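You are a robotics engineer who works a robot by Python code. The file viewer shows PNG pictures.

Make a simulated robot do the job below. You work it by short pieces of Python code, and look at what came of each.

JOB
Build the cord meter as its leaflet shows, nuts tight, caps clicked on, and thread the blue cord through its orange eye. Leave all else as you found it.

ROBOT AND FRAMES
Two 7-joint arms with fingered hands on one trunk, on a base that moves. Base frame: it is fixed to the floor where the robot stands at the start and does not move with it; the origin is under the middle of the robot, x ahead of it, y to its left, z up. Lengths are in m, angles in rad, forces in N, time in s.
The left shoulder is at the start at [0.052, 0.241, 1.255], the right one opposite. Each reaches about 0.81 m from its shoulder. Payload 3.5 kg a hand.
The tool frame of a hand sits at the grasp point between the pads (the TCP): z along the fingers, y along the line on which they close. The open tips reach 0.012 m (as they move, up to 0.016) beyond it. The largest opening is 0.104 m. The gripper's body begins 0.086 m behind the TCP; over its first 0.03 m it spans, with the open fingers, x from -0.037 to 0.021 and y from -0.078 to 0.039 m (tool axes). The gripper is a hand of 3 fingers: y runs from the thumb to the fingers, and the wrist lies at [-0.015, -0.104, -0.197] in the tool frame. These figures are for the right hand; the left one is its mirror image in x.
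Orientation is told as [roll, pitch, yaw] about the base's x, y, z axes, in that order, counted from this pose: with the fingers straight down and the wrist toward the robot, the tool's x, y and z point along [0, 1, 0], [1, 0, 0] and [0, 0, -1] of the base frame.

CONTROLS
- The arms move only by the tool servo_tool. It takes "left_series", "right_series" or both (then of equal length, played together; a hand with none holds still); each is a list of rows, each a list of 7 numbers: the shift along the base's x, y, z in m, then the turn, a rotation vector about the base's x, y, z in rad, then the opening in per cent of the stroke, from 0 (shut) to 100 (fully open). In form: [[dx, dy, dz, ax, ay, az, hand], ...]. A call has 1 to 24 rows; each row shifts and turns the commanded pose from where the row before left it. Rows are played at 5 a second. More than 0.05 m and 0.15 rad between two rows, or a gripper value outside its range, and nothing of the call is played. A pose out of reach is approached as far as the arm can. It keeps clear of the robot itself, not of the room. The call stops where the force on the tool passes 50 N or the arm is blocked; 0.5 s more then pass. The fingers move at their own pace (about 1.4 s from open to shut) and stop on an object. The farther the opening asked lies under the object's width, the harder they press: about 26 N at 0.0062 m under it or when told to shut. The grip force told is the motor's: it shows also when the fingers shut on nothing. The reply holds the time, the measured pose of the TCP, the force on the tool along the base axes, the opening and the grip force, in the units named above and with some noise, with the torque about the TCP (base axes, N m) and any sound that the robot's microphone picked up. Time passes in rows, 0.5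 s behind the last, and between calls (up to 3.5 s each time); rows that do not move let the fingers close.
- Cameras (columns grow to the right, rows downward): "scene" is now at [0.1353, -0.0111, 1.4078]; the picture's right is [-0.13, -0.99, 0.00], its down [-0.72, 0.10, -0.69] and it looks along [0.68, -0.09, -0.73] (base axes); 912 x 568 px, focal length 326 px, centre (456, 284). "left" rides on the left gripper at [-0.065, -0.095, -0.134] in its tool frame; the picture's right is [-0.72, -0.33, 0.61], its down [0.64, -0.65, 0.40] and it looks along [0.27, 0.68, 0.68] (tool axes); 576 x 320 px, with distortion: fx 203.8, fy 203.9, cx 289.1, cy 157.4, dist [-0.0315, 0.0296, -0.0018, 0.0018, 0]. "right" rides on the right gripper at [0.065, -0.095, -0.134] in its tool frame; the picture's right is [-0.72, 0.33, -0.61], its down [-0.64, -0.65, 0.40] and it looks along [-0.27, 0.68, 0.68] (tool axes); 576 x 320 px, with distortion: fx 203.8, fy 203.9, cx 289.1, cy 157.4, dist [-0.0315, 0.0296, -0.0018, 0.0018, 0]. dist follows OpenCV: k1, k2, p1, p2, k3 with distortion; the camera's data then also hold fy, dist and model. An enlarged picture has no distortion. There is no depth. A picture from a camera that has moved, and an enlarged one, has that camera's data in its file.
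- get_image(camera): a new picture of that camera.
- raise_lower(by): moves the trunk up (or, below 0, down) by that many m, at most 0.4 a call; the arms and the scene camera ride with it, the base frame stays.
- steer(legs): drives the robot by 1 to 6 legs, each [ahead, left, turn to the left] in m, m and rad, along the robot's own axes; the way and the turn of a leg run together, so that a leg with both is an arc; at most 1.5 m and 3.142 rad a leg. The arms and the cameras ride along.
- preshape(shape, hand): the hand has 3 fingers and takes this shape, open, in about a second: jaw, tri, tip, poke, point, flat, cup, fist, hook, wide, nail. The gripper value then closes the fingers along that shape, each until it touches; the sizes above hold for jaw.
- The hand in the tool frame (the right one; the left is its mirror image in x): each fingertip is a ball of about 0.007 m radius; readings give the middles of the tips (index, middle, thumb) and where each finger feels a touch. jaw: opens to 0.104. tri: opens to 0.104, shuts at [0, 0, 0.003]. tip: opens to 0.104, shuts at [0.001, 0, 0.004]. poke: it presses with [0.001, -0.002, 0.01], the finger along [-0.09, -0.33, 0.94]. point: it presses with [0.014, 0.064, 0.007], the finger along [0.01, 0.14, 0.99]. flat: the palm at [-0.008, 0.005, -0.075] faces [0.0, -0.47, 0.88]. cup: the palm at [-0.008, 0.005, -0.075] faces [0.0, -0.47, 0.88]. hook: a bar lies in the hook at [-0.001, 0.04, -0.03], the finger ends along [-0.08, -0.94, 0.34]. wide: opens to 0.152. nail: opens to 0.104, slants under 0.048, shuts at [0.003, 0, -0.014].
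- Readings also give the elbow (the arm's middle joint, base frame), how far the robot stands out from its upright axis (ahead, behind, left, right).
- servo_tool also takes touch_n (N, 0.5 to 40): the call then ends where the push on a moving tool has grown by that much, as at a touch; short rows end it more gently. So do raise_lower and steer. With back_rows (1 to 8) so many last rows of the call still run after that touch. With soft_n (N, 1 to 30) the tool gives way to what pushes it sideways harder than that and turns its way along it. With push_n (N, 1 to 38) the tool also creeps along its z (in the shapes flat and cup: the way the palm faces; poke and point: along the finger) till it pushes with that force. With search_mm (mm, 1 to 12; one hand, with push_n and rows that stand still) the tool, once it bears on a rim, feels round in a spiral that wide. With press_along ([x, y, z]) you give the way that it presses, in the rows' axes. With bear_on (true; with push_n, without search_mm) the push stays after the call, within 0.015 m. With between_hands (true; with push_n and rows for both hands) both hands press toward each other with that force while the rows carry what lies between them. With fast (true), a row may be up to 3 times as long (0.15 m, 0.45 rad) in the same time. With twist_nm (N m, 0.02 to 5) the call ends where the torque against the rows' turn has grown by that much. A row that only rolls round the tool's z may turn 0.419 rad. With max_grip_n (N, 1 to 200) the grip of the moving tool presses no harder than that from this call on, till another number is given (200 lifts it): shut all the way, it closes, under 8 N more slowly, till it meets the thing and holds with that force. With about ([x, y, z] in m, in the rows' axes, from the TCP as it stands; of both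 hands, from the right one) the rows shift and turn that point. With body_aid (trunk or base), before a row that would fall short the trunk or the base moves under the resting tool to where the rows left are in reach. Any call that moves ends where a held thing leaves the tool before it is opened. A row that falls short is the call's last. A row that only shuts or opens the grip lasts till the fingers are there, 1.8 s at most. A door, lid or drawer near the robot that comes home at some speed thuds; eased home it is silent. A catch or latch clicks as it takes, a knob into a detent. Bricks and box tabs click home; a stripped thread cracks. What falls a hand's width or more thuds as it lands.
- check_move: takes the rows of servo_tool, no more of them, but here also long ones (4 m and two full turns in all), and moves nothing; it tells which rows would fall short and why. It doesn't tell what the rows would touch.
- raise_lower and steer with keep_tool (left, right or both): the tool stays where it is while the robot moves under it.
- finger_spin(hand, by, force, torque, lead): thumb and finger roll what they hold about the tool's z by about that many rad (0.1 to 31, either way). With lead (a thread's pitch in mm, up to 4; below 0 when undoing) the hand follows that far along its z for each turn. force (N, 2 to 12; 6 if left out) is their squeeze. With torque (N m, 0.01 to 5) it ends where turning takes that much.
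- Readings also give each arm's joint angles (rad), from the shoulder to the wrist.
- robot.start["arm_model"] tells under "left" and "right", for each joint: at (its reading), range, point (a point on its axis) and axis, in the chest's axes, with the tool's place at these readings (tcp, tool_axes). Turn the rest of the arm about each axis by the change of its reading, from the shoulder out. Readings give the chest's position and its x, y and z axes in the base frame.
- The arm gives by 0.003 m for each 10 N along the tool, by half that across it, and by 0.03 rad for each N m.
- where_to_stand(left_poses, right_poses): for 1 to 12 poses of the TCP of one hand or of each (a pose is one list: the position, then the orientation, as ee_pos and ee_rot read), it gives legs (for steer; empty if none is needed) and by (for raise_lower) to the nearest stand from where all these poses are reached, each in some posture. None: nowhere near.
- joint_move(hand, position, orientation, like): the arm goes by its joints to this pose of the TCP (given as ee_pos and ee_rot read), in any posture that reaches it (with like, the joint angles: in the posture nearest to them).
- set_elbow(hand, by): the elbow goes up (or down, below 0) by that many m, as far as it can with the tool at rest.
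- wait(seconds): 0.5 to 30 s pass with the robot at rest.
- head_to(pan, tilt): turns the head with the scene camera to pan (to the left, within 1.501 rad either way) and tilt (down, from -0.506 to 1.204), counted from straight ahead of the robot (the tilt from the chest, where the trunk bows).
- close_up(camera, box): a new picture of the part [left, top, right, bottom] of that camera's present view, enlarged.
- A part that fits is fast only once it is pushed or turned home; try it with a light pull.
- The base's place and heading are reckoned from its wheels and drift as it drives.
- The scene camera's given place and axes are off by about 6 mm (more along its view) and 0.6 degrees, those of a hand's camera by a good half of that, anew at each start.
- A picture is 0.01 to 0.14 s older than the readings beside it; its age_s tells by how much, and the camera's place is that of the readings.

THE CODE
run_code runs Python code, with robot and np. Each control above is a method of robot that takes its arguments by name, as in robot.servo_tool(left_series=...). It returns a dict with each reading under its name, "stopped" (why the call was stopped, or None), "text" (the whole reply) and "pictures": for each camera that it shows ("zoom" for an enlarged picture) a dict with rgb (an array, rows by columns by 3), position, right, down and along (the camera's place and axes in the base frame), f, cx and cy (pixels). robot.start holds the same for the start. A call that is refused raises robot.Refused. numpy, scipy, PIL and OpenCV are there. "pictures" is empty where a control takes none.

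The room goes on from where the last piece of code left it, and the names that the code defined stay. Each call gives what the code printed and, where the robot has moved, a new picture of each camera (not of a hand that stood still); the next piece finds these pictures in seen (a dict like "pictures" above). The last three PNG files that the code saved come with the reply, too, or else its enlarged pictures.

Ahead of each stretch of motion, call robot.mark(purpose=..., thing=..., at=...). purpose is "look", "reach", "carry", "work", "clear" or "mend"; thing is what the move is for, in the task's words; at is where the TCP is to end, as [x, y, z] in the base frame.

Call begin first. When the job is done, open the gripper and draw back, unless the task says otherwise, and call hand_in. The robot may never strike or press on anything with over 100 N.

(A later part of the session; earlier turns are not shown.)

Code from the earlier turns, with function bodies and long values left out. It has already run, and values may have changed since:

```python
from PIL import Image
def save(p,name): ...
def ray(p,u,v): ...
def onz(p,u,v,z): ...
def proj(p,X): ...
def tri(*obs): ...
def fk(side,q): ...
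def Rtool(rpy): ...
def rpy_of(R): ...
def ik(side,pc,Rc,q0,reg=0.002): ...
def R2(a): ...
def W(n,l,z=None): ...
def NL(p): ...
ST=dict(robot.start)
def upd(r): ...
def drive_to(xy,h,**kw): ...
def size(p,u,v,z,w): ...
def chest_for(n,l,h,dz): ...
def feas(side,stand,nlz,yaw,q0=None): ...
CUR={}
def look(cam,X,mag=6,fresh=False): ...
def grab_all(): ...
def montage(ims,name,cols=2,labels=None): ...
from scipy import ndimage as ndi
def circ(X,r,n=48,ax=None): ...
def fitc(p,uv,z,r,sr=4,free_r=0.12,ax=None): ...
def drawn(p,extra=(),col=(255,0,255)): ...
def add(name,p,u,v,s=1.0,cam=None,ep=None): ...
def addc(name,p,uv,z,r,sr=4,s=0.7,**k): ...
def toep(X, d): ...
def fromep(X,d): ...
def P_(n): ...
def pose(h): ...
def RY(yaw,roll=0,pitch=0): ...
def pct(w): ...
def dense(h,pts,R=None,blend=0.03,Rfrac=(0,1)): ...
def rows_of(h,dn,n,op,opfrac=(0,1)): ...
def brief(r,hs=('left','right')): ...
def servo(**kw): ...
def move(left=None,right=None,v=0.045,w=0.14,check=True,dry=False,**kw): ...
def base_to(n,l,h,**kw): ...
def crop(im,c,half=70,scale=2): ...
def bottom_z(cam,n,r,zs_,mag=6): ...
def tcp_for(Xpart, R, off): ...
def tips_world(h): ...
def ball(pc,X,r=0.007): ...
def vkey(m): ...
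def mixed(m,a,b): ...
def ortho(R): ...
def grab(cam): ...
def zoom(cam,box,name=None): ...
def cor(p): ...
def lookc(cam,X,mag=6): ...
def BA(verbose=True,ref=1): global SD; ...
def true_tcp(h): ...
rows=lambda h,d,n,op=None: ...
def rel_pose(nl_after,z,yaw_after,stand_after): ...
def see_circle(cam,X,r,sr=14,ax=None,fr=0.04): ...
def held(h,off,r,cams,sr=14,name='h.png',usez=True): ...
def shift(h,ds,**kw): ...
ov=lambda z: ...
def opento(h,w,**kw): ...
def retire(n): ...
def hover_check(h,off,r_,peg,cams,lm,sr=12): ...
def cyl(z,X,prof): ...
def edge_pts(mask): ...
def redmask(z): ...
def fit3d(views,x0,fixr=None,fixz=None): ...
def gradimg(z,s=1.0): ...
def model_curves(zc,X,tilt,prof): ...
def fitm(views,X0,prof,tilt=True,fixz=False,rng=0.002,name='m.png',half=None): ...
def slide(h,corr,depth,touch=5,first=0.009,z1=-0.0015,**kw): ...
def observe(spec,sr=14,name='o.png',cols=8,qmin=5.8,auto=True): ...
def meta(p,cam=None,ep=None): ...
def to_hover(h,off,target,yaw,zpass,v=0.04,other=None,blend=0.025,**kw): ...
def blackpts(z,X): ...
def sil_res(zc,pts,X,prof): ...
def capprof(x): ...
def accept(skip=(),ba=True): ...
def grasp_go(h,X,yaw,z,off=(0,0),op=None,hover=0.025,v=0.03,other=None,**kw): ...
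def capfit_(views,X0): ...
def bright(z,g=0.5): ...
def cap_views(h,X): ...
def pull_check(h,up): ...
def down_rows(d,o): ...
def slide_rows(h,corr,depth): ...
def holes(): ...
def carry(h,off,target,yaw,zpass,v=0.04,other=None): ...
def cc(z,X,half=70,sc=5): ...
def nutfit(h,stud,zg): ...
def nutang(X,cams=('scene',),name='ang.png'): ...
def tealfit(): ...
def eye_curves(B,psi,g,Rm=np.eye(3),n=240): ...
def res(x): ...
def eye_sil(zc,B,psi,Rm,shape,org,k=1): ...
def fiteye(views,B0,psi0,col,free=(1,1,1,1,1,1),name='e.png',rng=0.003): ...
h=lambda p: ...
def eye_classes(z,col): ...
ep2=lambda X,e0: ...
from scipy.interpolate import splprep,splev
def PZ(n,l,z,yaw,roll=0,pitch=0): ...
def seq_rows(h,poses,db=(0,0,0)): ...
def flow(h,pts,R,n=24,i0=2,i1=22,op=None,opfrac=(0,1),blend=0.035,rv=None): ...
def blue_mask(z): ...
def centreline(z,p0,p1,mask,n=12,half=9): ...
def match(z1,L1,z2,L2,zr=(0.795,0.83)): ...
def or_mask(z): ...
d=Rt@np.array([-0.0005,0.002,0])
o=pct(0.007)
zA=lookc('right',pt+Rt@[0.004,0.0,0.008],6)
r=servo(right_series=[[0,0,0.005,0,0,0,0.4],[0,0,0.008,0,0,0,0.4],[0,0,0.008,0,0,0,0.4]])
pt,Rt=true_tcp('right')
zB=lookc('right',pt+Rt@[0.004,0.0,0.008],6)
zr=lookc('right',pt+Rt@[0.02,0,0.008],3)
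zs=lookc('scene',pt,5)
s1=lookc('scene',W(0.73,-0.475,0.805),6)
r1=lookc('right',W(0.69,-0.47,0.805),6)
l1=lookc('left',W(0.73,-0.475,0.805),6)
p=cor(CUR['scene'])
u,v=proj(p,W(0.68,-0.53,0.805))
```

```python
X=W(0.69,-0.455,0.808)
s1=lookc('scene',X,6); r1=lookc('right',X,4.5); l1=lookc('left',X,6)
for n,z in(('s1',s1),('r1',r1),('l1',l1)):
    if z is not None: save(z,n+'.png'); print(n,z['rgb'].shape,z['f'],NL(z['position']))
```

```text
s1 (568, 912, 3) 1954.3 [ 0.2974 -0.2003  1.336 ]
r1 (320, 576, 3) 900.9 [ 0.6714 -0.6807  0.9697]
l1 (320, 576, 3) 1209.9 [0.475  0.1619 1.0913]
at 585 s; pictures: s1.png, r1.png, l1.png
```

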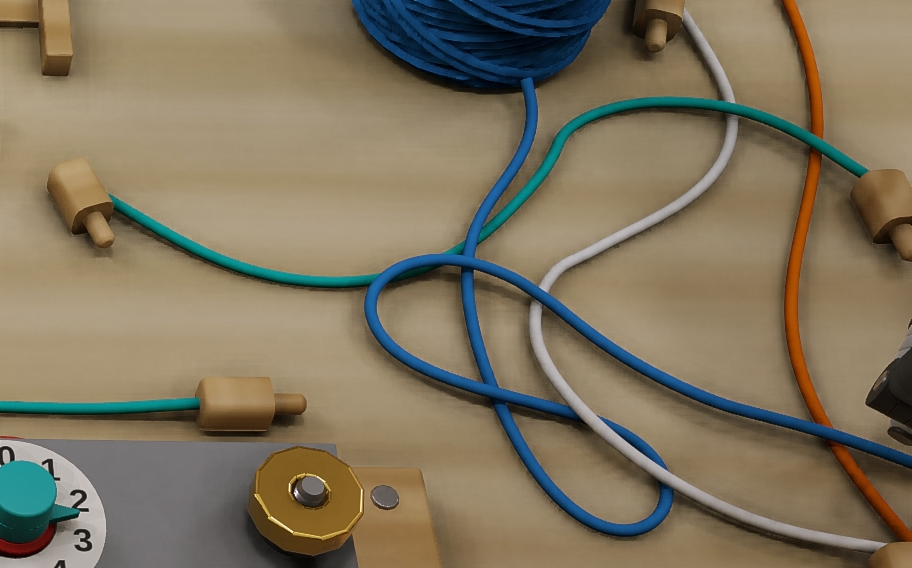

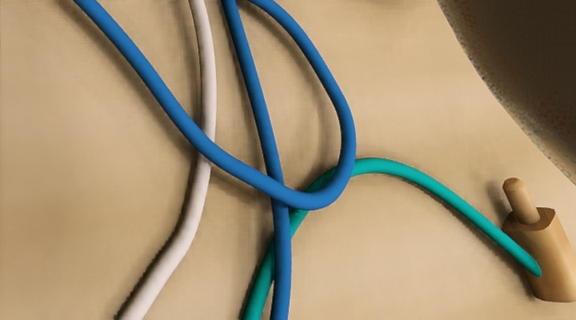

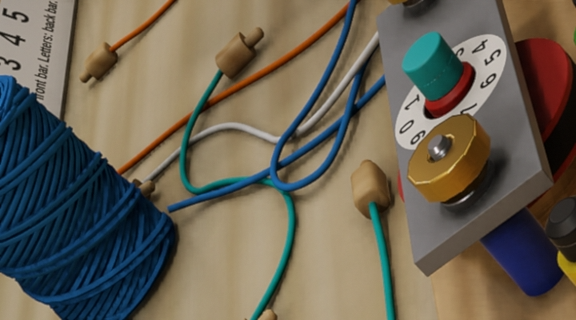

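```python
def refine(z,P,mask,half=8,n=40):
    P=np.array(P,float); tck,_=splprep(P.T,s=len(P)*1.0,k=3); u=np.linspace(0,1,n)
    C=np.array(splev(u,tck)).T; D=np.array(splev(u,tck,der=1)).T; D/=np.linalg.norm(D,axis=1)[:,None]
    mf=ndi.gaussian_filter(mask.astype(float),0.7); ss=np.arange(-half,half+.01,0.25); out=[];ws=[]
    for c,d in zip(C,D):
        nr=np.array([-d[1],d[0]]); Q=c+np.outer(ss,nr); w=ndi.map_coordinates(mf,[Q[:,1],Q[:,0]],order=1)
        if w.sum()>2 and w[0]<0.3 and w[-1]<0.3: out.append(c+nr*(w*ss).sum()/w.sum()); ws.append(w.sum()/4)
    return np.array(out),np.array(ws)
def teal_mask(z):
    im=ndi.gaussian_filter(np.asarray(z['rgb']).astype(float),(0.5,0.5,0)); R_,G_,B_=im[...,0],im[...,1],im[...,2]
    return (G_>R_*1.35+6)&(G_>B_*0.95)
S=[(680,389),(640,368),(600,340),(560,310),(530,287),(500,271),(470,262),(440,260),(410,265),(385,278),(373,300),(375,325),(395,350),(430,371),(470,386),(500,394),(540,404)]
R_=[(90,5),(130,55),(170,105),(200,140),(235,168),(270,187),(300,200),(325,196),(343,172),(349,145),(343,110),(325,70),(300,35),(275,10)]
L_=[(350,5),(335,50),(310,100),(285,140),(274,165),(280,184),(297,186),(320,168),(340,135),(355,95)]
Ls,ws=refine(s1,S,blue_mask(s1),11,50); Lr,wr=refine(r1,R_,blue_mask(r1),13,50); Ll,wl=refine(l1,L_,blue_mask(l1),9,50)
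s1c,r1c,l1c=cor(s1),cor(r1),cor(l1)
M1=match(s1c,Ls,r1c,Lr); M2=match(s1c,Ls,l1c,Ll)
for a,b,c in zip(Ls,M1,M2): print(np.round(a),np.round(NL(b),4),np.round(NL(c)[2],4))
St=[(130,211),(170,238),(220,262),(270,276),(320,282),(365,280)]; Rt=[(530,262),(490,228),(450,195),(410,172),(380,165),(360,165)]; Lt=[(255,315),(275,280),(290,240),(291,215),(287,198)]
Ts,_=refine(s1,St,teal_mask(s1),11,12); Tr,_=refine(r1,Rt,teal_mask(r1),13,20); Tl,_=refine(l1,Lt,teal_mask(l1),9,20)
for a,b,c in zip(Ts,match(s1c,Ts,r1c,Tr,(0.79,0.83)),match(s1c,Ts,l1c,Tl,(0.79,0.83))): print('teal',np.round(a),np.round(NL(b),4),np.round(NL(c)[2],4))
```

```text
[681. 387.] [ 0.649  -0.5198  0.8066] 0.8082
[670. 381.] [ 0.6511 -0.5169  0.8065] 0.8078
[660. 376.] [ 0.6533 -0.5142  0.8063] 0.8078
[650. 371.] [ 0.6556 -0.5115  0.8062] 0.8075
[639. 365.] [ 0.6579 -0.5089  0.806 ] 0.8073
[629. 359.] [ 0.6604 -0.5063  0.8059] 0.8071
[619. 353.] [ 0.6629 -0.5038  0.8057] 0.8071
[610. 347.] [ 0.6656 -0.5013  0.8056] 0.8071
[600. 340.] [ 0.6521 -0.4857  0.8285] 0.8069
[591. 333.] [ 0.6711 -0.4964  0.8056] 0.8069
[582. 326.] [ 0.6739 -0.494   0.8057] 0.8069
[573. 319.] [ 0.6768 -0.4917  0.8058] 0.807
[563. 312.] [ 0.6796 -0.4893  0.806 ] 0.8072
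[554. 305.] [ 0.6823 -0.4867  0.8064] 0.8075
[545. 298.] [ 0.6848 -0.4839  0.8069] 0.8082
[535. 291.] [ 0.687  -0.4809  0.8076] 0.8087
[525. 285.] [ 0.6891 -0.4778  0.8087] 0.8096
[515. 279.] [ 0.6911 -0.4745  0.8094] 0.8106
[504. 273.] [ 0.6931 -0.4713  0.8097] 0.8114
[493. 269.] [ 0.6949 -0.4679  0.8099] 0.812
[482. 265.] [ 0.6829 -0.4554  0.8277] 0.8123
[460. 259.] [ 0.6889 -0.4508  0.8235] 0.8106
[448. 259.] [ 0.6909 -0.4483  0.8209] 0.8127
[436. 260.] [ 0.6925 -0.4455  0.8184] 0.8156
[425. 260.] [ 0.6999 -0.4463  0.8084] 0.8184
[413. 263.] [ 0.6953 -0.44    0.8129] 0.8229
[401. 267.] [ 0.7007 -0.4399  0.8035] 0.8093
[390. 273.] [ 0.7013 -0.4375  0.7993] 0.8093
[380. 281.] [ 0.6902 -0.429   0.8097] 0.8093
[373. 291.] [ 0.6867 -0.4261  0.809 ] 0.8091
[370. 302.] [ 0.6826 -0.4246  0.8083] 0.8086
[371. 313.] [ 0.6786 -0.4241  0.8074] 0.8081
[374. 324.] [ 0.6745 -0.4248  0.8067] 0.8073
[380. 335.] [ 0.6707 -0.4262  0.8061] 0.8069
[389. 344.] [ 0.6671 -0.4282  0.8058] 0.8066
[398. 352.] [ 0.6639 -0.4306  0.8058] 0.807
[407. 359.] [ 0.661  -0.4332  0.806 ] 0.808
[418. 365.] [ 0.6585 -0.4359  0.8063] 0.809
[428. 369.] [ 0.6564 -0.4388  0.8066] 0.8097
[439. 374.] [ 0.6544 -0.4418  0.8068] 0.8104
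[450. 378.] [ 0.6527 -0.4451  0.8068] 0.8102
[461. 382.] [ 0.6512 -0.4484  0.8068] 0.8096
[472. 386.] [ 0.6499 -0.4519  0.8064] 0.8084
[518. 399.] [ 0.6471 -0.4673  0.803 ] 0.8019
[529. 401.] [ 0.6455 -0.4703  0.8038] 0.7999
[540. 404.] [ 0.6439 -0.4732  0.8045] 0.7979
teal [130. 212.] [ 0.7237 -0.3497  0.8058] 0.8079
teal [149. 223.] [ 0.7191 -0.3561  0.8051] 0.8068
teal [169. 235.] [ 0.7146 -0.3624  0.8045] 0.8059
teal [189. 245.] [ 0.7103 -0.3688  0.8039] 0.8053
teal [209. 255.] [ 0.7065 -0.3754  0.8033] 0.805
teal [231. 263.] [ 0.7031 -0.3822  0.803 ] 0.8047
teal [252. 270.] [ 0.7003 -0.3892  0.8028] 0.8047
teal [274. 276.] [ 0.6982 -0.3965  0.8023] 0.8059
teal [297. 279.] [ 0.6967 -0.4039  0.8024] 0.8199
teal [319. 281.] [ 0.6958 -0.4114  0.8024] 0.8081
teal [342. 282.] [ 0.6955 -0.4192  0.8022] 0.8034
teal [365. 280.] [ 0.6955 -0.4267  0.8032] 0.7988
at 585 s; pictures: none, as the robot has not moved
```

```python
print({k:ST[k] for k in ST if 'tip' in k or 'touch' in k or 'finger' in k})
zs=[]
for cam,h,m in(('scene','left',6),('scene','right',6),('right','right',5),('left','left',4)):
    z=lookc(cam,pose(h)[0]+[0,0,0.01],m)
    if z is not None: zs.append(z)
a=Image.fromarray(zs[0]['rgb']).crop((256,84,656,484)).resize((800,800),Image.LANCZOS); b=Image.fromarray(zs[1]['rgb']).crop((306,134,606,434)).resize((800,800),Image.LANCZOS)
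im=Image.new('RGB',(1600,800)); im.paste(a,(0,0)); im.paste(b,(800,0)); im.save('t1.png')
im=Image.new('RGB',(1728,480)); im.paste(Image.fromarray(zs[2]['rgb']).resize((864,480),Image.LANCZOS),(0,0)); im.paste(Image.fromarray(zs[3]['rgb']).resize((864,480),Image.LANCZOS),(864,0)); im.save('t2.png')
print([k for k in ST])
```

```text
{'left_fingertips': [[0.0001, 0.024, 0.0042], [0.0097, -0.0029, -0.0485], [-0.0002, -0.025, 0.0016]], 'right_fingertips': [[0.0024, 0.0053, 0.0044], [-0.009, -0.0039, -0.0511], [-0.0002, -0.0042, 0.0032]], 'left_touch': [[-0.0003, 0.0055, 0.0082], None, [-0.0022, -0.0083, 0.0048]], 'right_touch': [None, None, [0.0024, -0.0105, 0.0133]], 'fingers rolled': 20.159}
['stopped', 'text', 'time', 'left_ee_pos', 'left_ee_rot', 'left_force', 'left_torque', 'left_width', 'left_grip_force', 'left_shape', 'left_fingertips', 'left_joint angles', 'left_elbow', 'right_ee_pos', 'right_ee_rot', 'right_force', 'right_torque', 'right_width', 'right_grip_force', 'right_shape', 'right_fingertips', 'right_joint angles', 'right_elbow', 'trunk travel left (down, up)', 'robot x, y, heading', 'stands out', 'chest position', 'chest axes', 'head pan, tilt', 'pictures', 'arm_model', "left joints allow a turn about the tool's z of", "right joints allow a turn about the tool's z of", 'left_mean force', 'right_mean force', 'left_touch', 'stopped in row 9 (left hand)', 'right_touch', 'heard', 'stopped in row 3 (right hand)', 'fingers rolled', 'strokes', 'stopped in row 6 (right hand)', 'stopped in row 11 (right hand)', 'stopped in row 6 (left hand)', 'stopped in row 8 (right hand)']
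at 587 s; pictures: t1.png, t2.png
```

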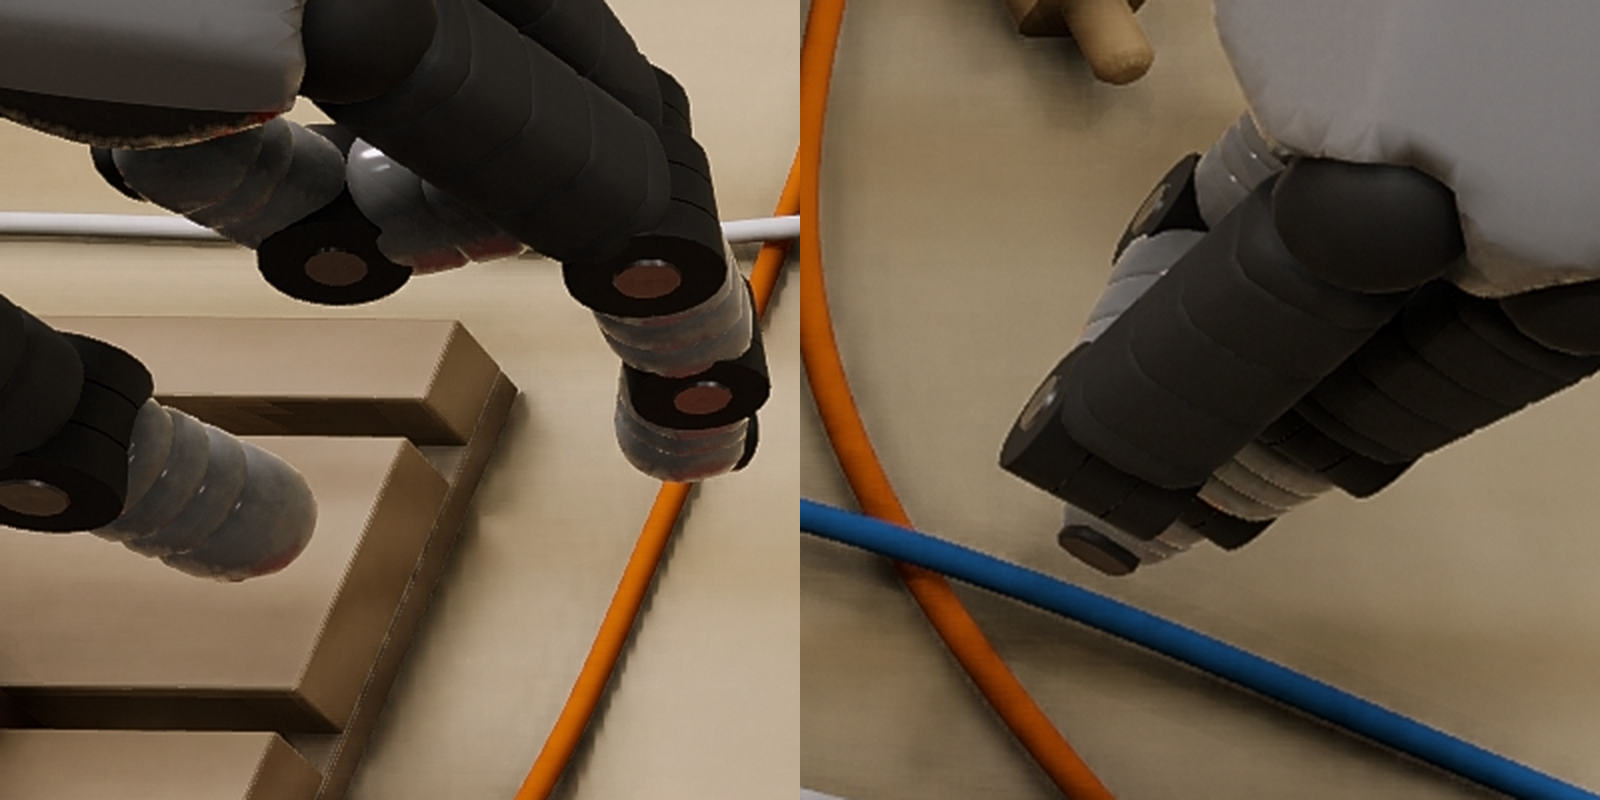

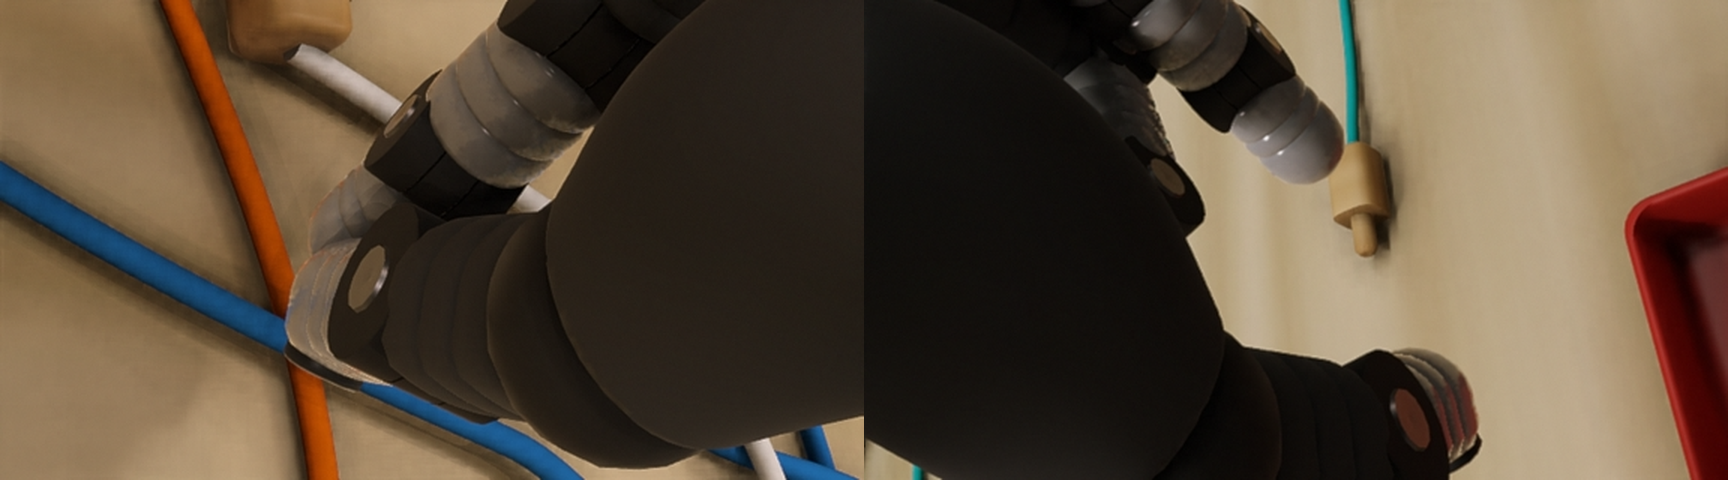

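```python
print(ST['stands out'],ST['robot x, y, heading'],ST['trunk travel left (down, up)'],NL(ST['chest position']),ST['chest axes'])
for yaw,roll in((-1.57,0),(-1.4,0),(-1.4,0.15),(-1.25,0.1)):
    rr=seq_rows('left',[(0.66,-0.3,0.95,yaw,roll,0),(0.684,-0.425,0.85,yaw,roll,0),(0.684,-0.425,0.8135,yaw,roll,0),(0.68,-0.37,0.84,yaw,roll,0),(0.67,-0.385,0.99,yaw,roll,0)],(0,0,0)) 
    print(yaw,roll,robot.check_move(left_series=rr)['text'])
```

```text
[0.617, 0.24, 0.581, 0.509] [0.1897, -0.1648, 0.205] [-0.294, 0.46] [ 0.2003 -0.2006  1.2005] [[0.9703, 0.2029, -0.132], [-0.2047, 0.9788, 0.0], [0.1292, 0.027, 0.9913]]
-1.57 0 left hand would fall short: row 2, 3, 4 (row 2: joint 2 at its end (1 is at the shoulder); short by 0.051 m and 0.0 rad; another posture of the arm reaches the last pose; with body_aid the robot looks for a place from which the rows are in reach)
left fingertips at the last pose, as now bent (base frame): [[0.739, -0.264, 0.985], [0.742, -0.234, 1.037], [0.729, -0.216, 0.987]]
-1.4 0 left hand would fall short: row 2, 3, 4 (row 2: joint 2 at its end (1 is at the shoulder); short by 0.032 m and 0.0 rad; another posture of the arm reaches the last pose; with body_aid the robot looks for a place from which the rows are in reach)
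left fingertips at the last pose, as now bent (base frame): [[0.743, -0.263, 0.985], [0.741, -0.233, 1.037], [0.725, -0.217, 0.987]]
-1.4 0.15 left hand would fall short: row 2, 3 (row 2: joint 2 at its end (1 is at the shoulder); short by 0.012 m and 0.0 rad; another posture of the arm reaches the last pose; with body_aid the robot looks for a place from which the rows are in reach)
left fingertips at the last pose, as now bent (base frame): [[0.743, -0.262, 0.985], [0.734, -0.236, 1.038], [0.725, -0.217, 0.987]]
-1.25 0.1 left hand would fall short: row 2, 3 (row 2: joint 2 at its end (1 is at the shoulder); short by 0.011 m and 0.0 rad; another posture of the arm reaches the last pose; with body_aid the robot looks for a place from which the rows are in reach)
left fingertips at the last pose, as now bent (base frame): [[0.746, -0.261, 0.985], [0.736, -0.235, 1.038], [0.722, -0.219, 0.987]]
at 589 s; pictures: scene
```

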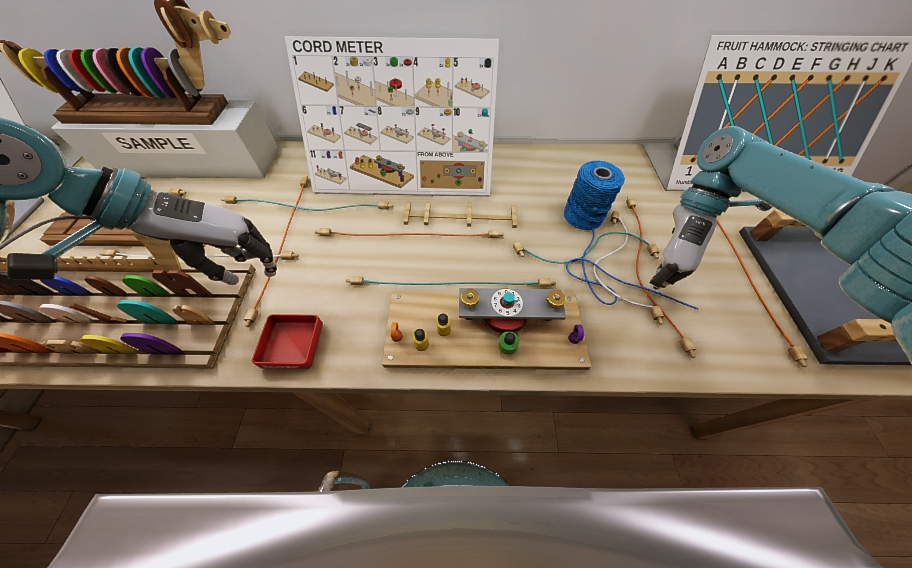

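```python
def cm(h,poses,db=(0,0,0)):
    t=robot.check_move(**{h+'_series':seq_rows(h,poses,db)})['text']; return t.split('\n')[0][:230]
for db in((0,-0.08,0),(0,-0.11,0),(0.02,-0.08,0),(0.02,-0.10,0)):
    print('==',db)
    for yaw,roll in((-1.57,0),(-1.5,0.05)):
        print(' L',yaw,cm('left',[(0.66,-0.3,0.95,yaw,roll,0),(0.684,-0.425,0.85,yaw,roll,0),(0.684,-0.425,0.8135,yaw,roll,0),(0.68,-0.37,0.84,yaw,roll,0),(0.67,-0.385,0.99,yaw,roll,0),(0.68,-0.33,0.85,yaw,roll,0),(0.62,-0.1,0.95,-0.8,-0.3,0),(0.522,-0.04,0.88,0,-0.6,0),(0.522,-0.08,0.842,0,-0.6,0),(0.522,0.01,0.83,0,-0.6,0)],db))
    print(' R',cm('right',[(0.63,-0.52,0.86,2.7,-0.2,0),(0.63,-0.505,0.83,2.7,-0.2,0),(0.66,-0.45,0.90,2.0,0,0),(0.68,-0.35,0.90,1.3,0.2,0.1),(0.66,-0.22,0.89,0.8,0.4,0.25),(0.57,-0.17,0.875,0.5,0.5,0.35),(0.552,-0.14,0.846,0.5,0.5,0.35),(0.536,-0.114,0.846,0.5,0.5,0.35)],db))
```

```text
== (0, -0.08, 0)
 L -1.57 every row is in reach
 L -1.5 every row is in reach
 R every row is in reach
== (0, -0.11, 0)
 L -1.57 every row is in reach
 L -1.5 every row is in reach
 R every row is in reach
== (0.02, -0.08, 0)
 L -1.57 every row is in reach
 L -1.5 every row is in reach
 R every row is in reach
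== (0.02, -0.1, 0)
 L -1.57 every row is in reach
 L -1.5 every row is in reach
 R every row is in reach
at 591 s; pictures: scene
```

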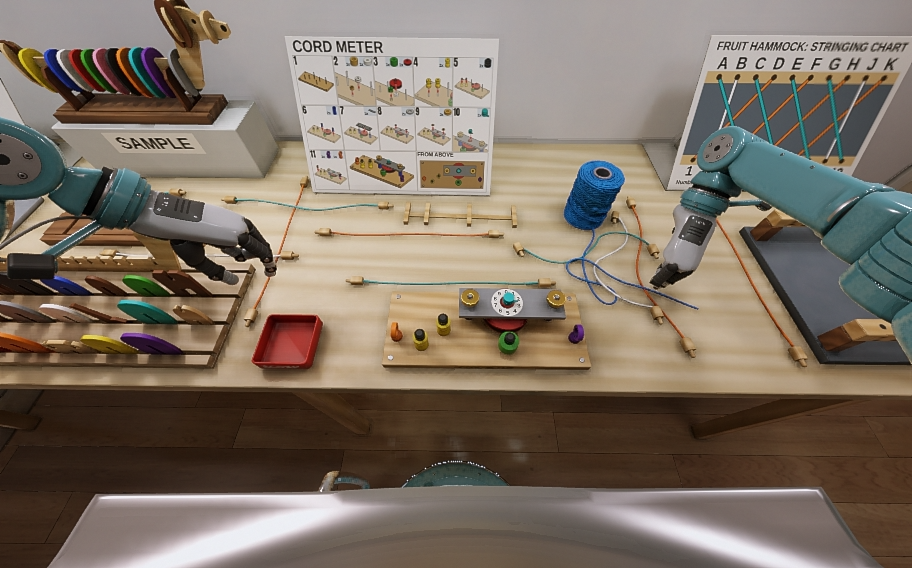

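```python
robot.mark(purpose='reach',thing='blue cord',at=list(map(float,W(0.684,-0.425,0.8135))))
r=base_to(0.152,-0.29,0,keep_tool='right')
observe({'scene':['scrFL','scrFR','scrBL','scrBR','sL','sR']})
```

```text
base [ 0.1562 -0.29  ] 0.001 t 593.7
left NL [0.562  0.     0.9569] rpy [-0.005  0.002 -1.293] F [0.4, 0.2, -0.7] T [0.0, 0.01, 0.0] w 0.0344 g 0.0 el [0.3  0.22 1.08] q [0.55, 1.096, -0.291, 1.984, 1.665, -1.41, -0.728]
right NL [ 0.6269 -0.5748  0.8347] rpy [0.    0.005 2.586] F [-0.2, 0.3, 1.0] T [-0.01, 0.0, -0.01] w 0.0 g 2.9 el [ 0.46 -0.69  1.1 ] q [1.311, 0.644, -1.422, 1.014, 1.857, -1.728, -2.232]
ep 13 [-2.49  0.51 -0.02 -0.   -0.01 -4.98] rms mm 0.13 worst [('scrFL', 'scene', 0.24), ('scrBL', 'scene', 0.13), ('sL', 'scene', 0.12)]
at 595 s; pictures: scene, left, o.png
```

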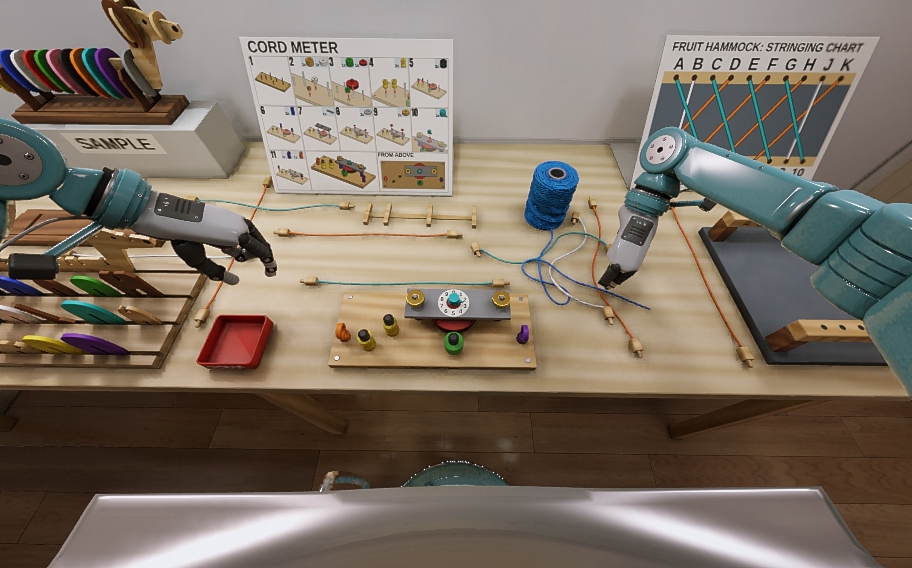

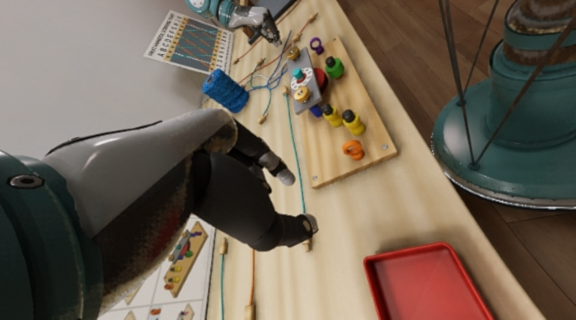

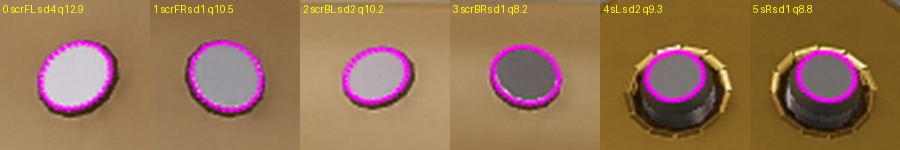

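```python
robot.mark(purpose='reach',thing='blue cord',at=list(map(float,W(0.684,-0.425,0.8135))))
r=move(left=dict(pts=[W(0.665,-0.28,0.935),W(0.684,-0.425,0.885),W(0.684,-0.425,0.845)],R=RY(-1.57),op=pct(0.022),Rfrac=(0,0.7),opfrac=(0.1,0.5),blend=0.06),
       right=dict(pts=[W(0.622,-0.578,0.87)],R=RY(2.62,-0.12,0),op=pct(0.026),opfrac=(0.1,0.4)),v=0.04)
observe({'scene':['scrFL','scrFR','scrBL','scrBR','sL','sR'],'left':['scrBR','sR','scrFR'],'right':['scrBR','sR','scrFR']})
X=W(0.684,-0.435,0.812)
s1=lookc('scene',X,6); r1=lookc('right',X,5); l1=lookc('left',X,3)
for n,z in(('s1',s1),('r1',r1),('l1',l1)):
    if z is not None: save(z,n+'.png')
```

```text
left joints allow a turn about the tool's z of : [0.0, -1.745]
right joints allow a turn about the tool's z of : [1.745, -1.047]
left NL [ 0.6849 -0.4252  0.8436] rpy [ 0.002 -0.001 -1.566] F [-0.2, -0.1, -0.5] T [0.01, -0.01, -0.01] w 0.0224 g 0.1 el [ 0.48 -0.14  1.09] q [1.278, -0.227, -1.232, 0.595, 1.501, -1.028, -0.955]
right NL [ 0.6214 -0.5778  0.8695] rpy [-0.123  0.     2.619] F [0.0, 0.5, 0.3] T [-0.01, 0.01, -0.02] w 0.0259 g 0.1 el [ 0.44 -0.72  1.12] q [1.319, 0.759, -1.353, 1.169, 1.913, -1.737, -2.258]
drop scrBL scene 1.03
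ep 13 [-2.8   0.41 -0.03 -0.01  0.   -5.42] rms mm 0.1 worst [('scrFL', 'scene', 0.24), ('scrBL', 'scene', 0.13), ('sL', 'scene', 0.11)]
at 599 s; pictures: scene, right, left, s1.png, r1.png, l1.png
```

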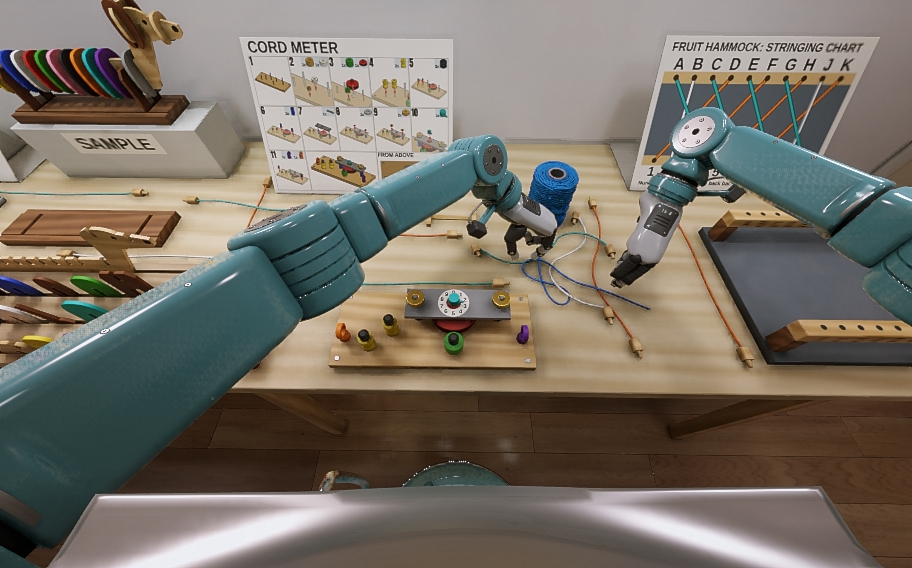

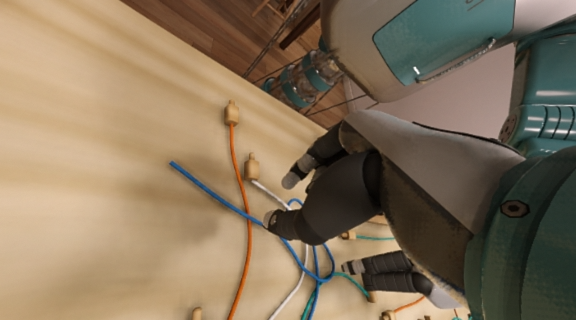

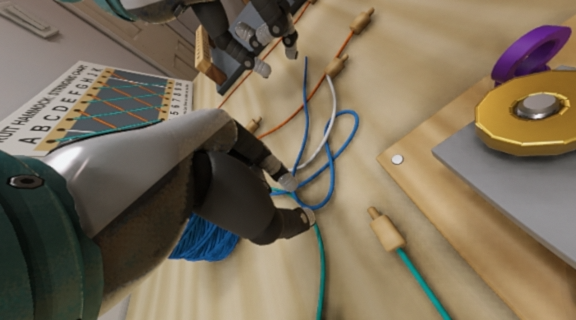

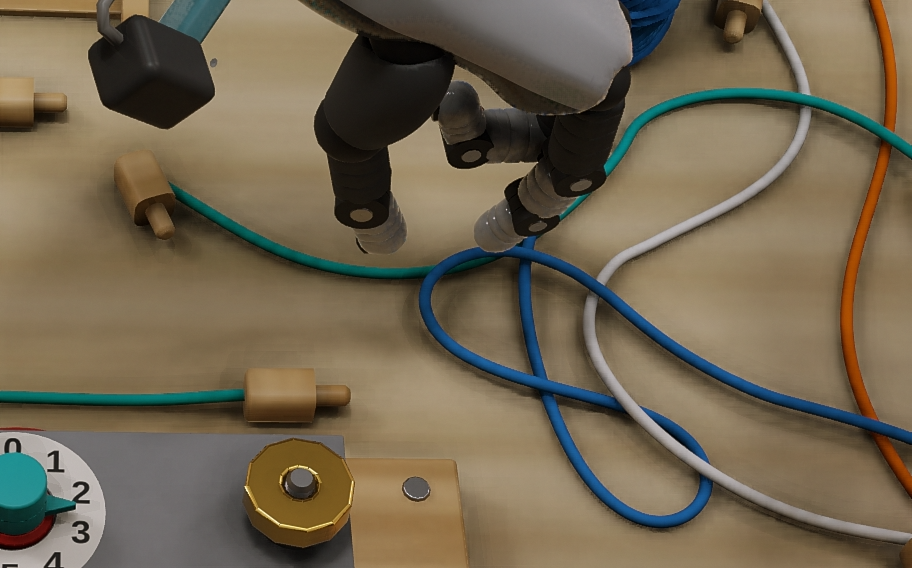

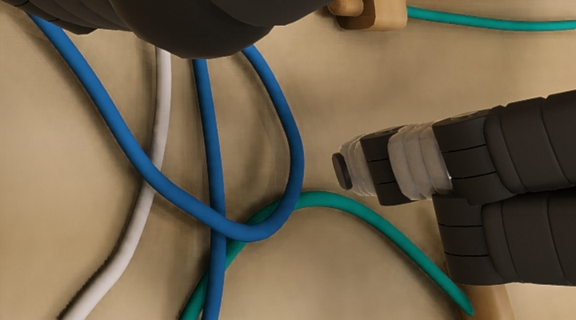

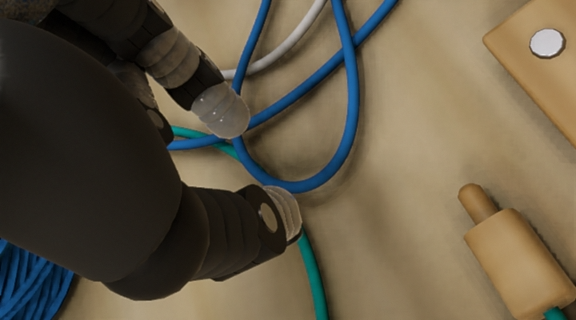

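```python
S=[(560,265),(500,251),(470,255),(440,270),(426,292),(428,320),(448,345),(480,364),(520,378)]
R_=[(160,182),(195,210),(230,230),(260,233),(283,213),(296,180),(295,145),(283,105),(265,72)]
L_=[(240,148),(252,168),(272,182),(297,187),(322,177),(342,152),(353,115),(353,80)]
Ls,ws=refine(s1,S,blue_mask(s1),11,30); Lr,wr=refine(r1,R_,blue_mask(r1),13,40); Ll,wl=refine(l1,L_,blue_mask(l1),12,40)
s1c,r1c,l1c=cor(s1),cor(r1),cor(l1)
M1=match(s1c,Ls,r1c,Lr,(0.802,0.816)); M2=match(s1c,Ls,l1c,Ll,(0.802,0.816))
for a,b,c in zip(Ls,M1,M2): print(np.round(a),np.round(NL(b),4),np.round(NL(c),4))
pt,Rt=true_tcp('left'); print('true',NL(pt),'read',NL(pose('left')[0])); print(ST['left_fingertips'])
for t in ST['left_fingertips']: print(NL(pt+Rt@np.array(t)), proj(s1c,pt+Rt@np.array(t)), proj(l1c,pt+Rt@np.array(t)))
```

```text
[560. 265.] [ 0.6931 -0.4716  0.8102] [ 0.6993 -0.4745  0.802 ]
[552. 261.] [ 0.6945 -0.469   0.8102] [ 0.7007 -0.4719  0.802 ]
[543. 258.] [ 0.6959 -0.4662  0.8103] [ 0.7022 -0.469   0.802 ]
[533. 256.] [ 0.6971 -0.4631  0.8101] [ 0.7033 -0.4658  0.802 ]
[513. 251.] [ 0.699  -0.4565  0.8101] [ 0.7019 -0.4577  0.8063]
[502. 254.] [ 0.6995 -0.4534  0.8078] [ 0.7039 -0.4552  0.802 ]
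[492. 254.] [ 0.7    -0.4501  0.8071] [ 0.7029 -0.4513  0.8032]
[481. 253.] [ 0.6998 -0.4463  0.8083] [ 0.7004 -0.4465  0.8076]
[471. 254.] [ 0.6995 -0.4428  0.8081] [ 0.6989 -0.4426  0.8088]
[461. 257.] [ 0.7001 -0.44    0.8055] [ 0.6972 -0.4389  0.8093]
[451. 262.] [ 0.6947 -0.4352  0.8101] [ 0.6951 -0.4354  0.8096]
[443. 267.] [ 0.6927 -0.4321  0.8097] [ 0.6927 -0.4321  0.8097]
[435. 274.] [ 0.6904 -0.4292  0.8091] [ 0.69   -0.4291  0.8097]
[428. 282.] [ 0.6875 -0.4268  0.8086] [ 0.687  -0.4266  0.8094]
[425. 291.] [ 0.684  -0.4254  0.8082] [ 0.6838 -0.4253  0.8084]
[424. 301.] [ 0.6804 -0.4247  0.8076] [ 0.6801 -0.4246  0.8081]
[426. 310.] [ 0.6769 -0.425   0.8071] [ 0.6766 -0.4249  0.8075]
[429. 319.] [ 0.6735 -0.4259  0.8065] [ 0.6729 -0.4256  0.8074]
[434. 328.] [ 0.6704 -0.4272  0.806 ] [ 0.6685 -0.4265  0.8086]
[441. 336.] [ 0.6673 -0.429   0.8058] [ 0.6648 -0.428   0.8094]
[448. 343.] [ 0.6646 -0.4311  0.8058] [ 0.6667 -0.432   0.8027]
[456. 349.] [ 0.6618 -0.4333  0.8061] [ 0.6646 -0.4344  0.802 ]
[465. 354.] [ 0.6592 -0.4356  0.8068] [ 0.6614 -0.4366  0.8035]
[474. 359.] [ 0.6565 -0.4381  0.8079] [ 0.6585 -0.4389  0.805 ]
[483. 364.] [ 0.654  -0.4406  0.8089] [ 0.6566 -0.4417  0.805 ]
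[493. 368.] [ 0.6522 -0.4434  0.8092] [ 0.6547 -0.4446  0.8054]
[502. 371.] [ 0.6506 -0.4462  0.8096] [ 0.6528 -0.4472  0.8063]
[511. 374.] [ 0.649  -0.4489  0.81  ] [ 0.6516 -0.4501  0.8061]
[520. 377.] [ 0.6476 -0.4514  0.8104] [ 0.6504 -0.4528  0.8062]
true [ 0.6843 -0.4244  0.8432] read [ 0.6849 -0.4252  0.8436]
[[-0.0008, 0.018, 0.0042], [0.0097, -0.0029, -0.0485], [-0.0001, -0.0194, 0.0032]]
[ 0.6837 -0.4424  0.839 ] [494.6718 234.718 ] [231.6884 115.7103]
[ 0.694  -0.4215  0.8917] [456.1398 100.2236] [ 89.8192 138.7612]
[ 0.6841 -0.405   0.84  ] [378.7791 232.2235] [274.2928 220.4076]
at 599 s; pictures: none, as the robot has not moved
```

```python
robot.mark(purpose='reach',thing='blue cord',at=list(map(float,W(0.6848,-0.4263,0.813))))
d=W(0.6848,-0.4263,0.8165)-pt
rr=rows('left',[d[0],d[1],d[2]*0.6],3)+rows('left',[0,0,d[2]*0.4],3)+rows('left',[0,0,-0.006],6)
r=servo(left_series=rr,touch_n=1.5); brief(r,['left']); print(r['left_fingertips'])
grab_all()
X=W(0.685,-0.428,0.812)
s1=lookc('scene',X,6); r1=lookc('right',X,6); l1=lookc('left',X,4)
for n,z in(('s1',s1),('r1',r1),('l1',l1)):
    if z is not None: save(z,n+'.png')
```

```text
left_touch : [[-0.0023, 0.0198, 0.0126], None, None]
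left joints allow a turn about the tool's z of : [0.0, 0.0]
left NL [ 0.6837 -0.4268  0.812 ] rpy [ 0.     0.003 -1.571] F [0.4, 0.6, 1.7] T [-0.03, 0.03, -0.02] w 0.0224 g 0.0 el [ 0.47 -0.18  1.1 ] q [1.288, -0.372, -1.286, 0.255, 1.67, -0.981, -1.199]
[[-0.0008, 0.018, 0.0042], [0.0097, -0.0029, -0.0485], [-0.0001, -0.0194, 0.0032]]
at 602 s; pictures: scene, left, s1.png, r1.png, l1.png
```

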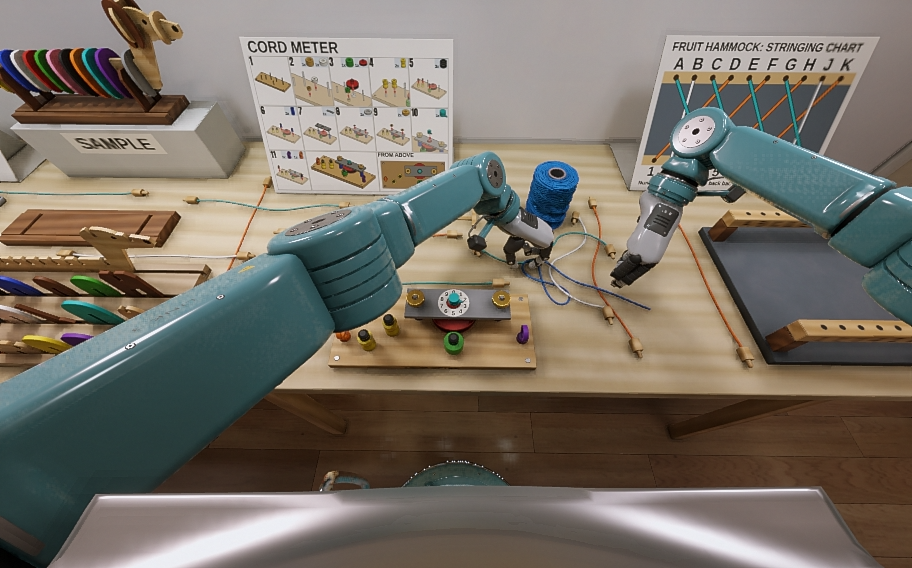

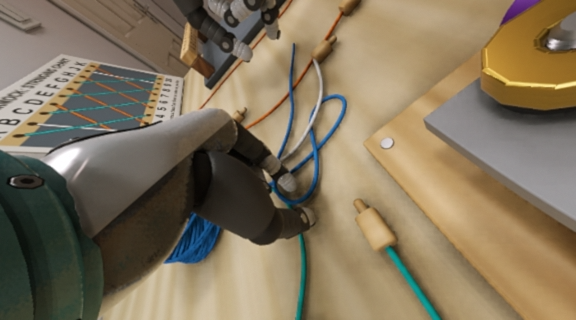

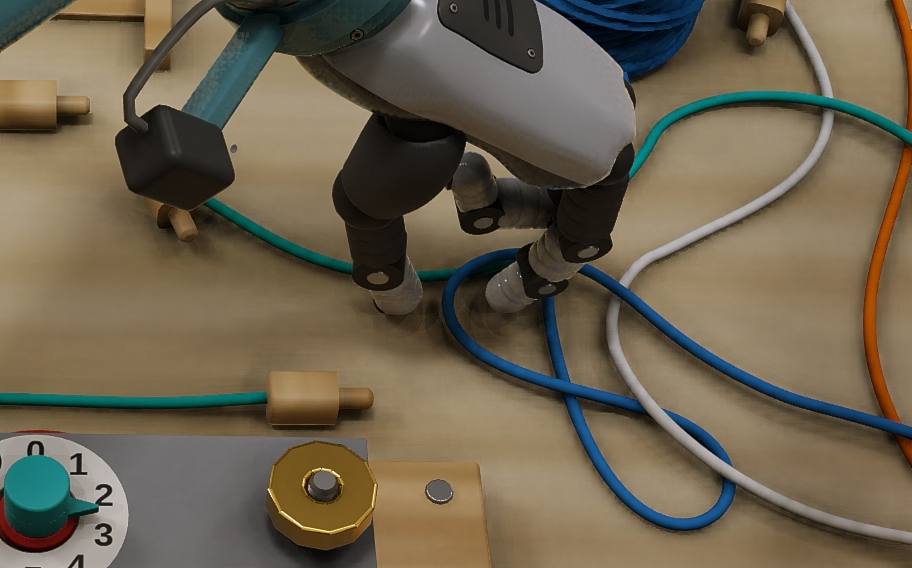

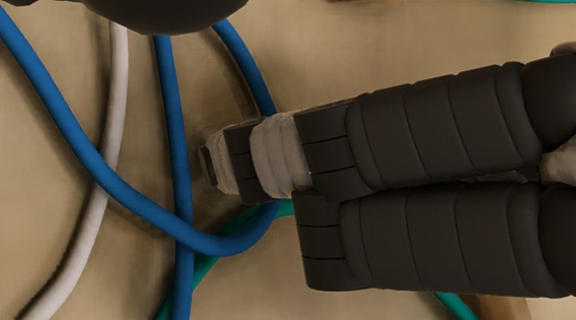

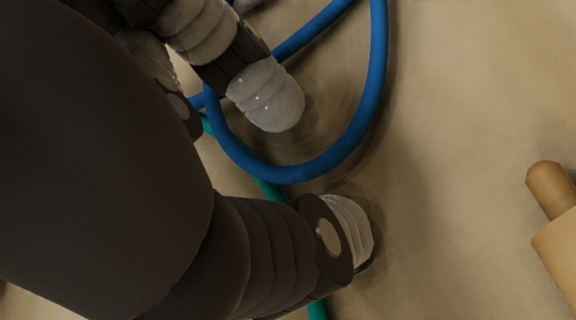

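```python
robot.mark(purpose='reach',thing='blue cord',at=list(map(float,W(0.6845,-0.4263,0.8128))))
rr=[[*(W(0.0005,0.0003,0.0007)-W(0,0,0)),0,0,0,pct(0.012)]]+[[0,0,0,0,0,0,pct(0.0015)]]*5
rr=[[float(x) for x in q] for q in rr]
r=servo(left_series=rr,max_grip_n=4); brief(r,['left']); print(r['left_fingertips'])
grab_all()
X=W(0.685,-0.428,0.812)
s1=lookc('scene',X,6); r1=lookc('right',X,6); l1=lookc('left',X,4)
for n,z in(('s1',s1),('l1',l1)):
    if z is not None: save(z,n+'.png')
```

```text
left_mean force : [-0.04, -0.51, 1.79]
left_touch : [None, None, [-0.0043, -0.0136, 0.012]]
right_mean force : [-0.04, -0.06, -0.01]
left joints allow a turn about the tool's z of : [0.0, 0.0]
left NL [ 0.6848 -0.4271  0.8129] rpy [ 0.002  0.003 -1.571] F [-0.2, -0.6, 2.3] T [0.0, 0.03, 0.0] w 0.0 g 4.1 el [ 0.47 -0.19  1.1 ] q [1.292, -0.382, -1.283, 0.236, 1.674, -0.983, -1.21]
[[-0.0015, 0.0051, 0.0037], [0.0081, -0.0038, -0.053], [-0.0004, -0.0093, 0.0046]]
at 604 s; pictures: scene, left, s1.png, l1.png
```

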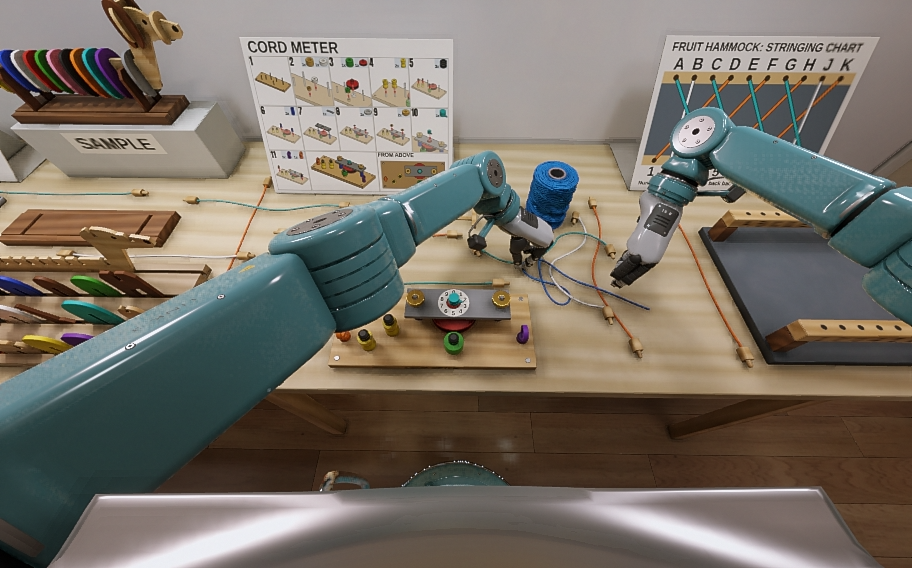

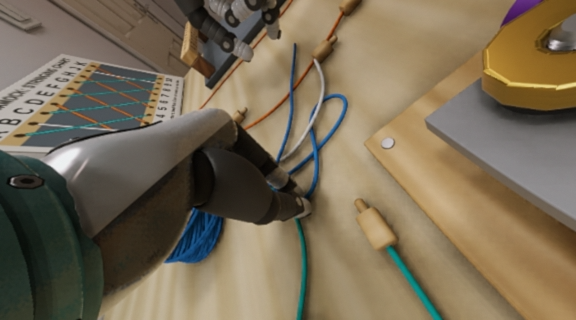

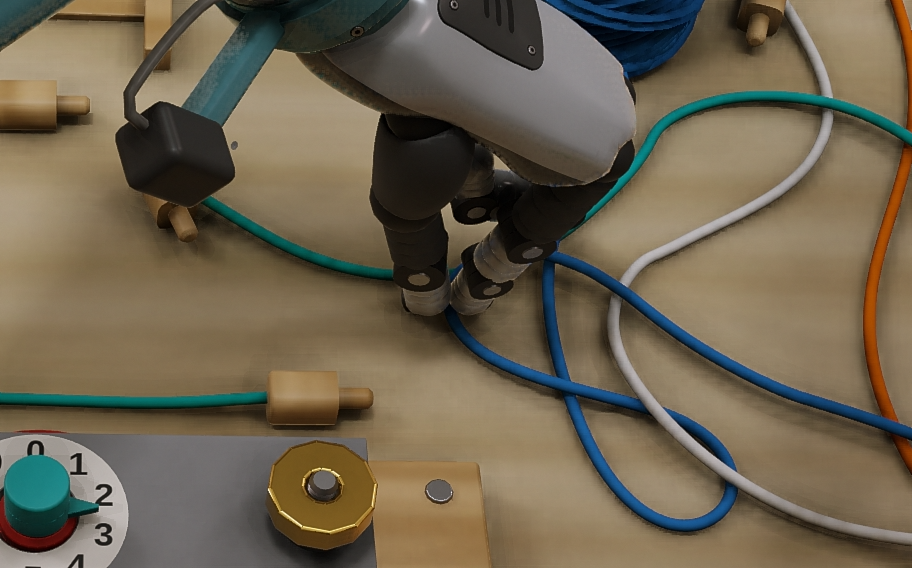

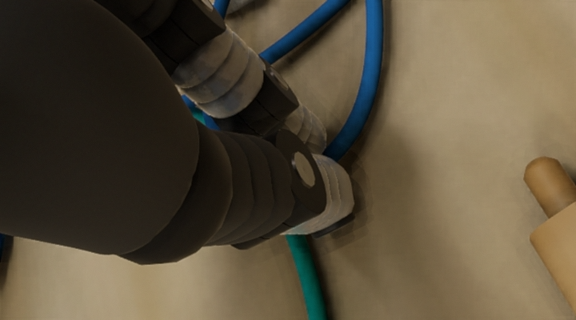

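```python
robot.mark(purpose='carry',thing='blue cord',at=list(map(float,W(0.67,-0.385,0.98))))
r=move(left=dict(pts=[W(0.684,-0.425,0.826),W(0.682,-0.405,0.836)],R=RY(-1.57),blend=0.01),v=0.008)
print(r['left_fingertips'])
grab_all()
X=W(0.675,-0.43,0.822)
s1=lookc('scene',X,6); r1=lookc('right',X,4); l1=lookc('left',pose('left')[0],3)
for n,z in(('s1',s1),('r1',r1),('l1',l1)):
    if z is not None: save(z,n+'.png')
```

```text
left joints allow a turn about the tool's z of : [0.175, -1.92]
left NL [ 0.6829 -0.4047  0.8358] rpy [-0.006  0.003 -1.569] F [0.0, 0.4, -1.3] T [0.0, 0.03, -0.01] w 0.0 g 3.9 el [ 0.49 -0.12  1.09] q [1.323, -0.131, -1.443, 0.693, 1.716, -0.958, -0.946]
[[-0.0015, 0.0051, 0.0037], [0.0095, -0.0048, -0.0553], [-0.0004, -0.0093, 0.0046]]
at 606 s; pictures: scene, left, s1.png, r1.png, l1.png
```

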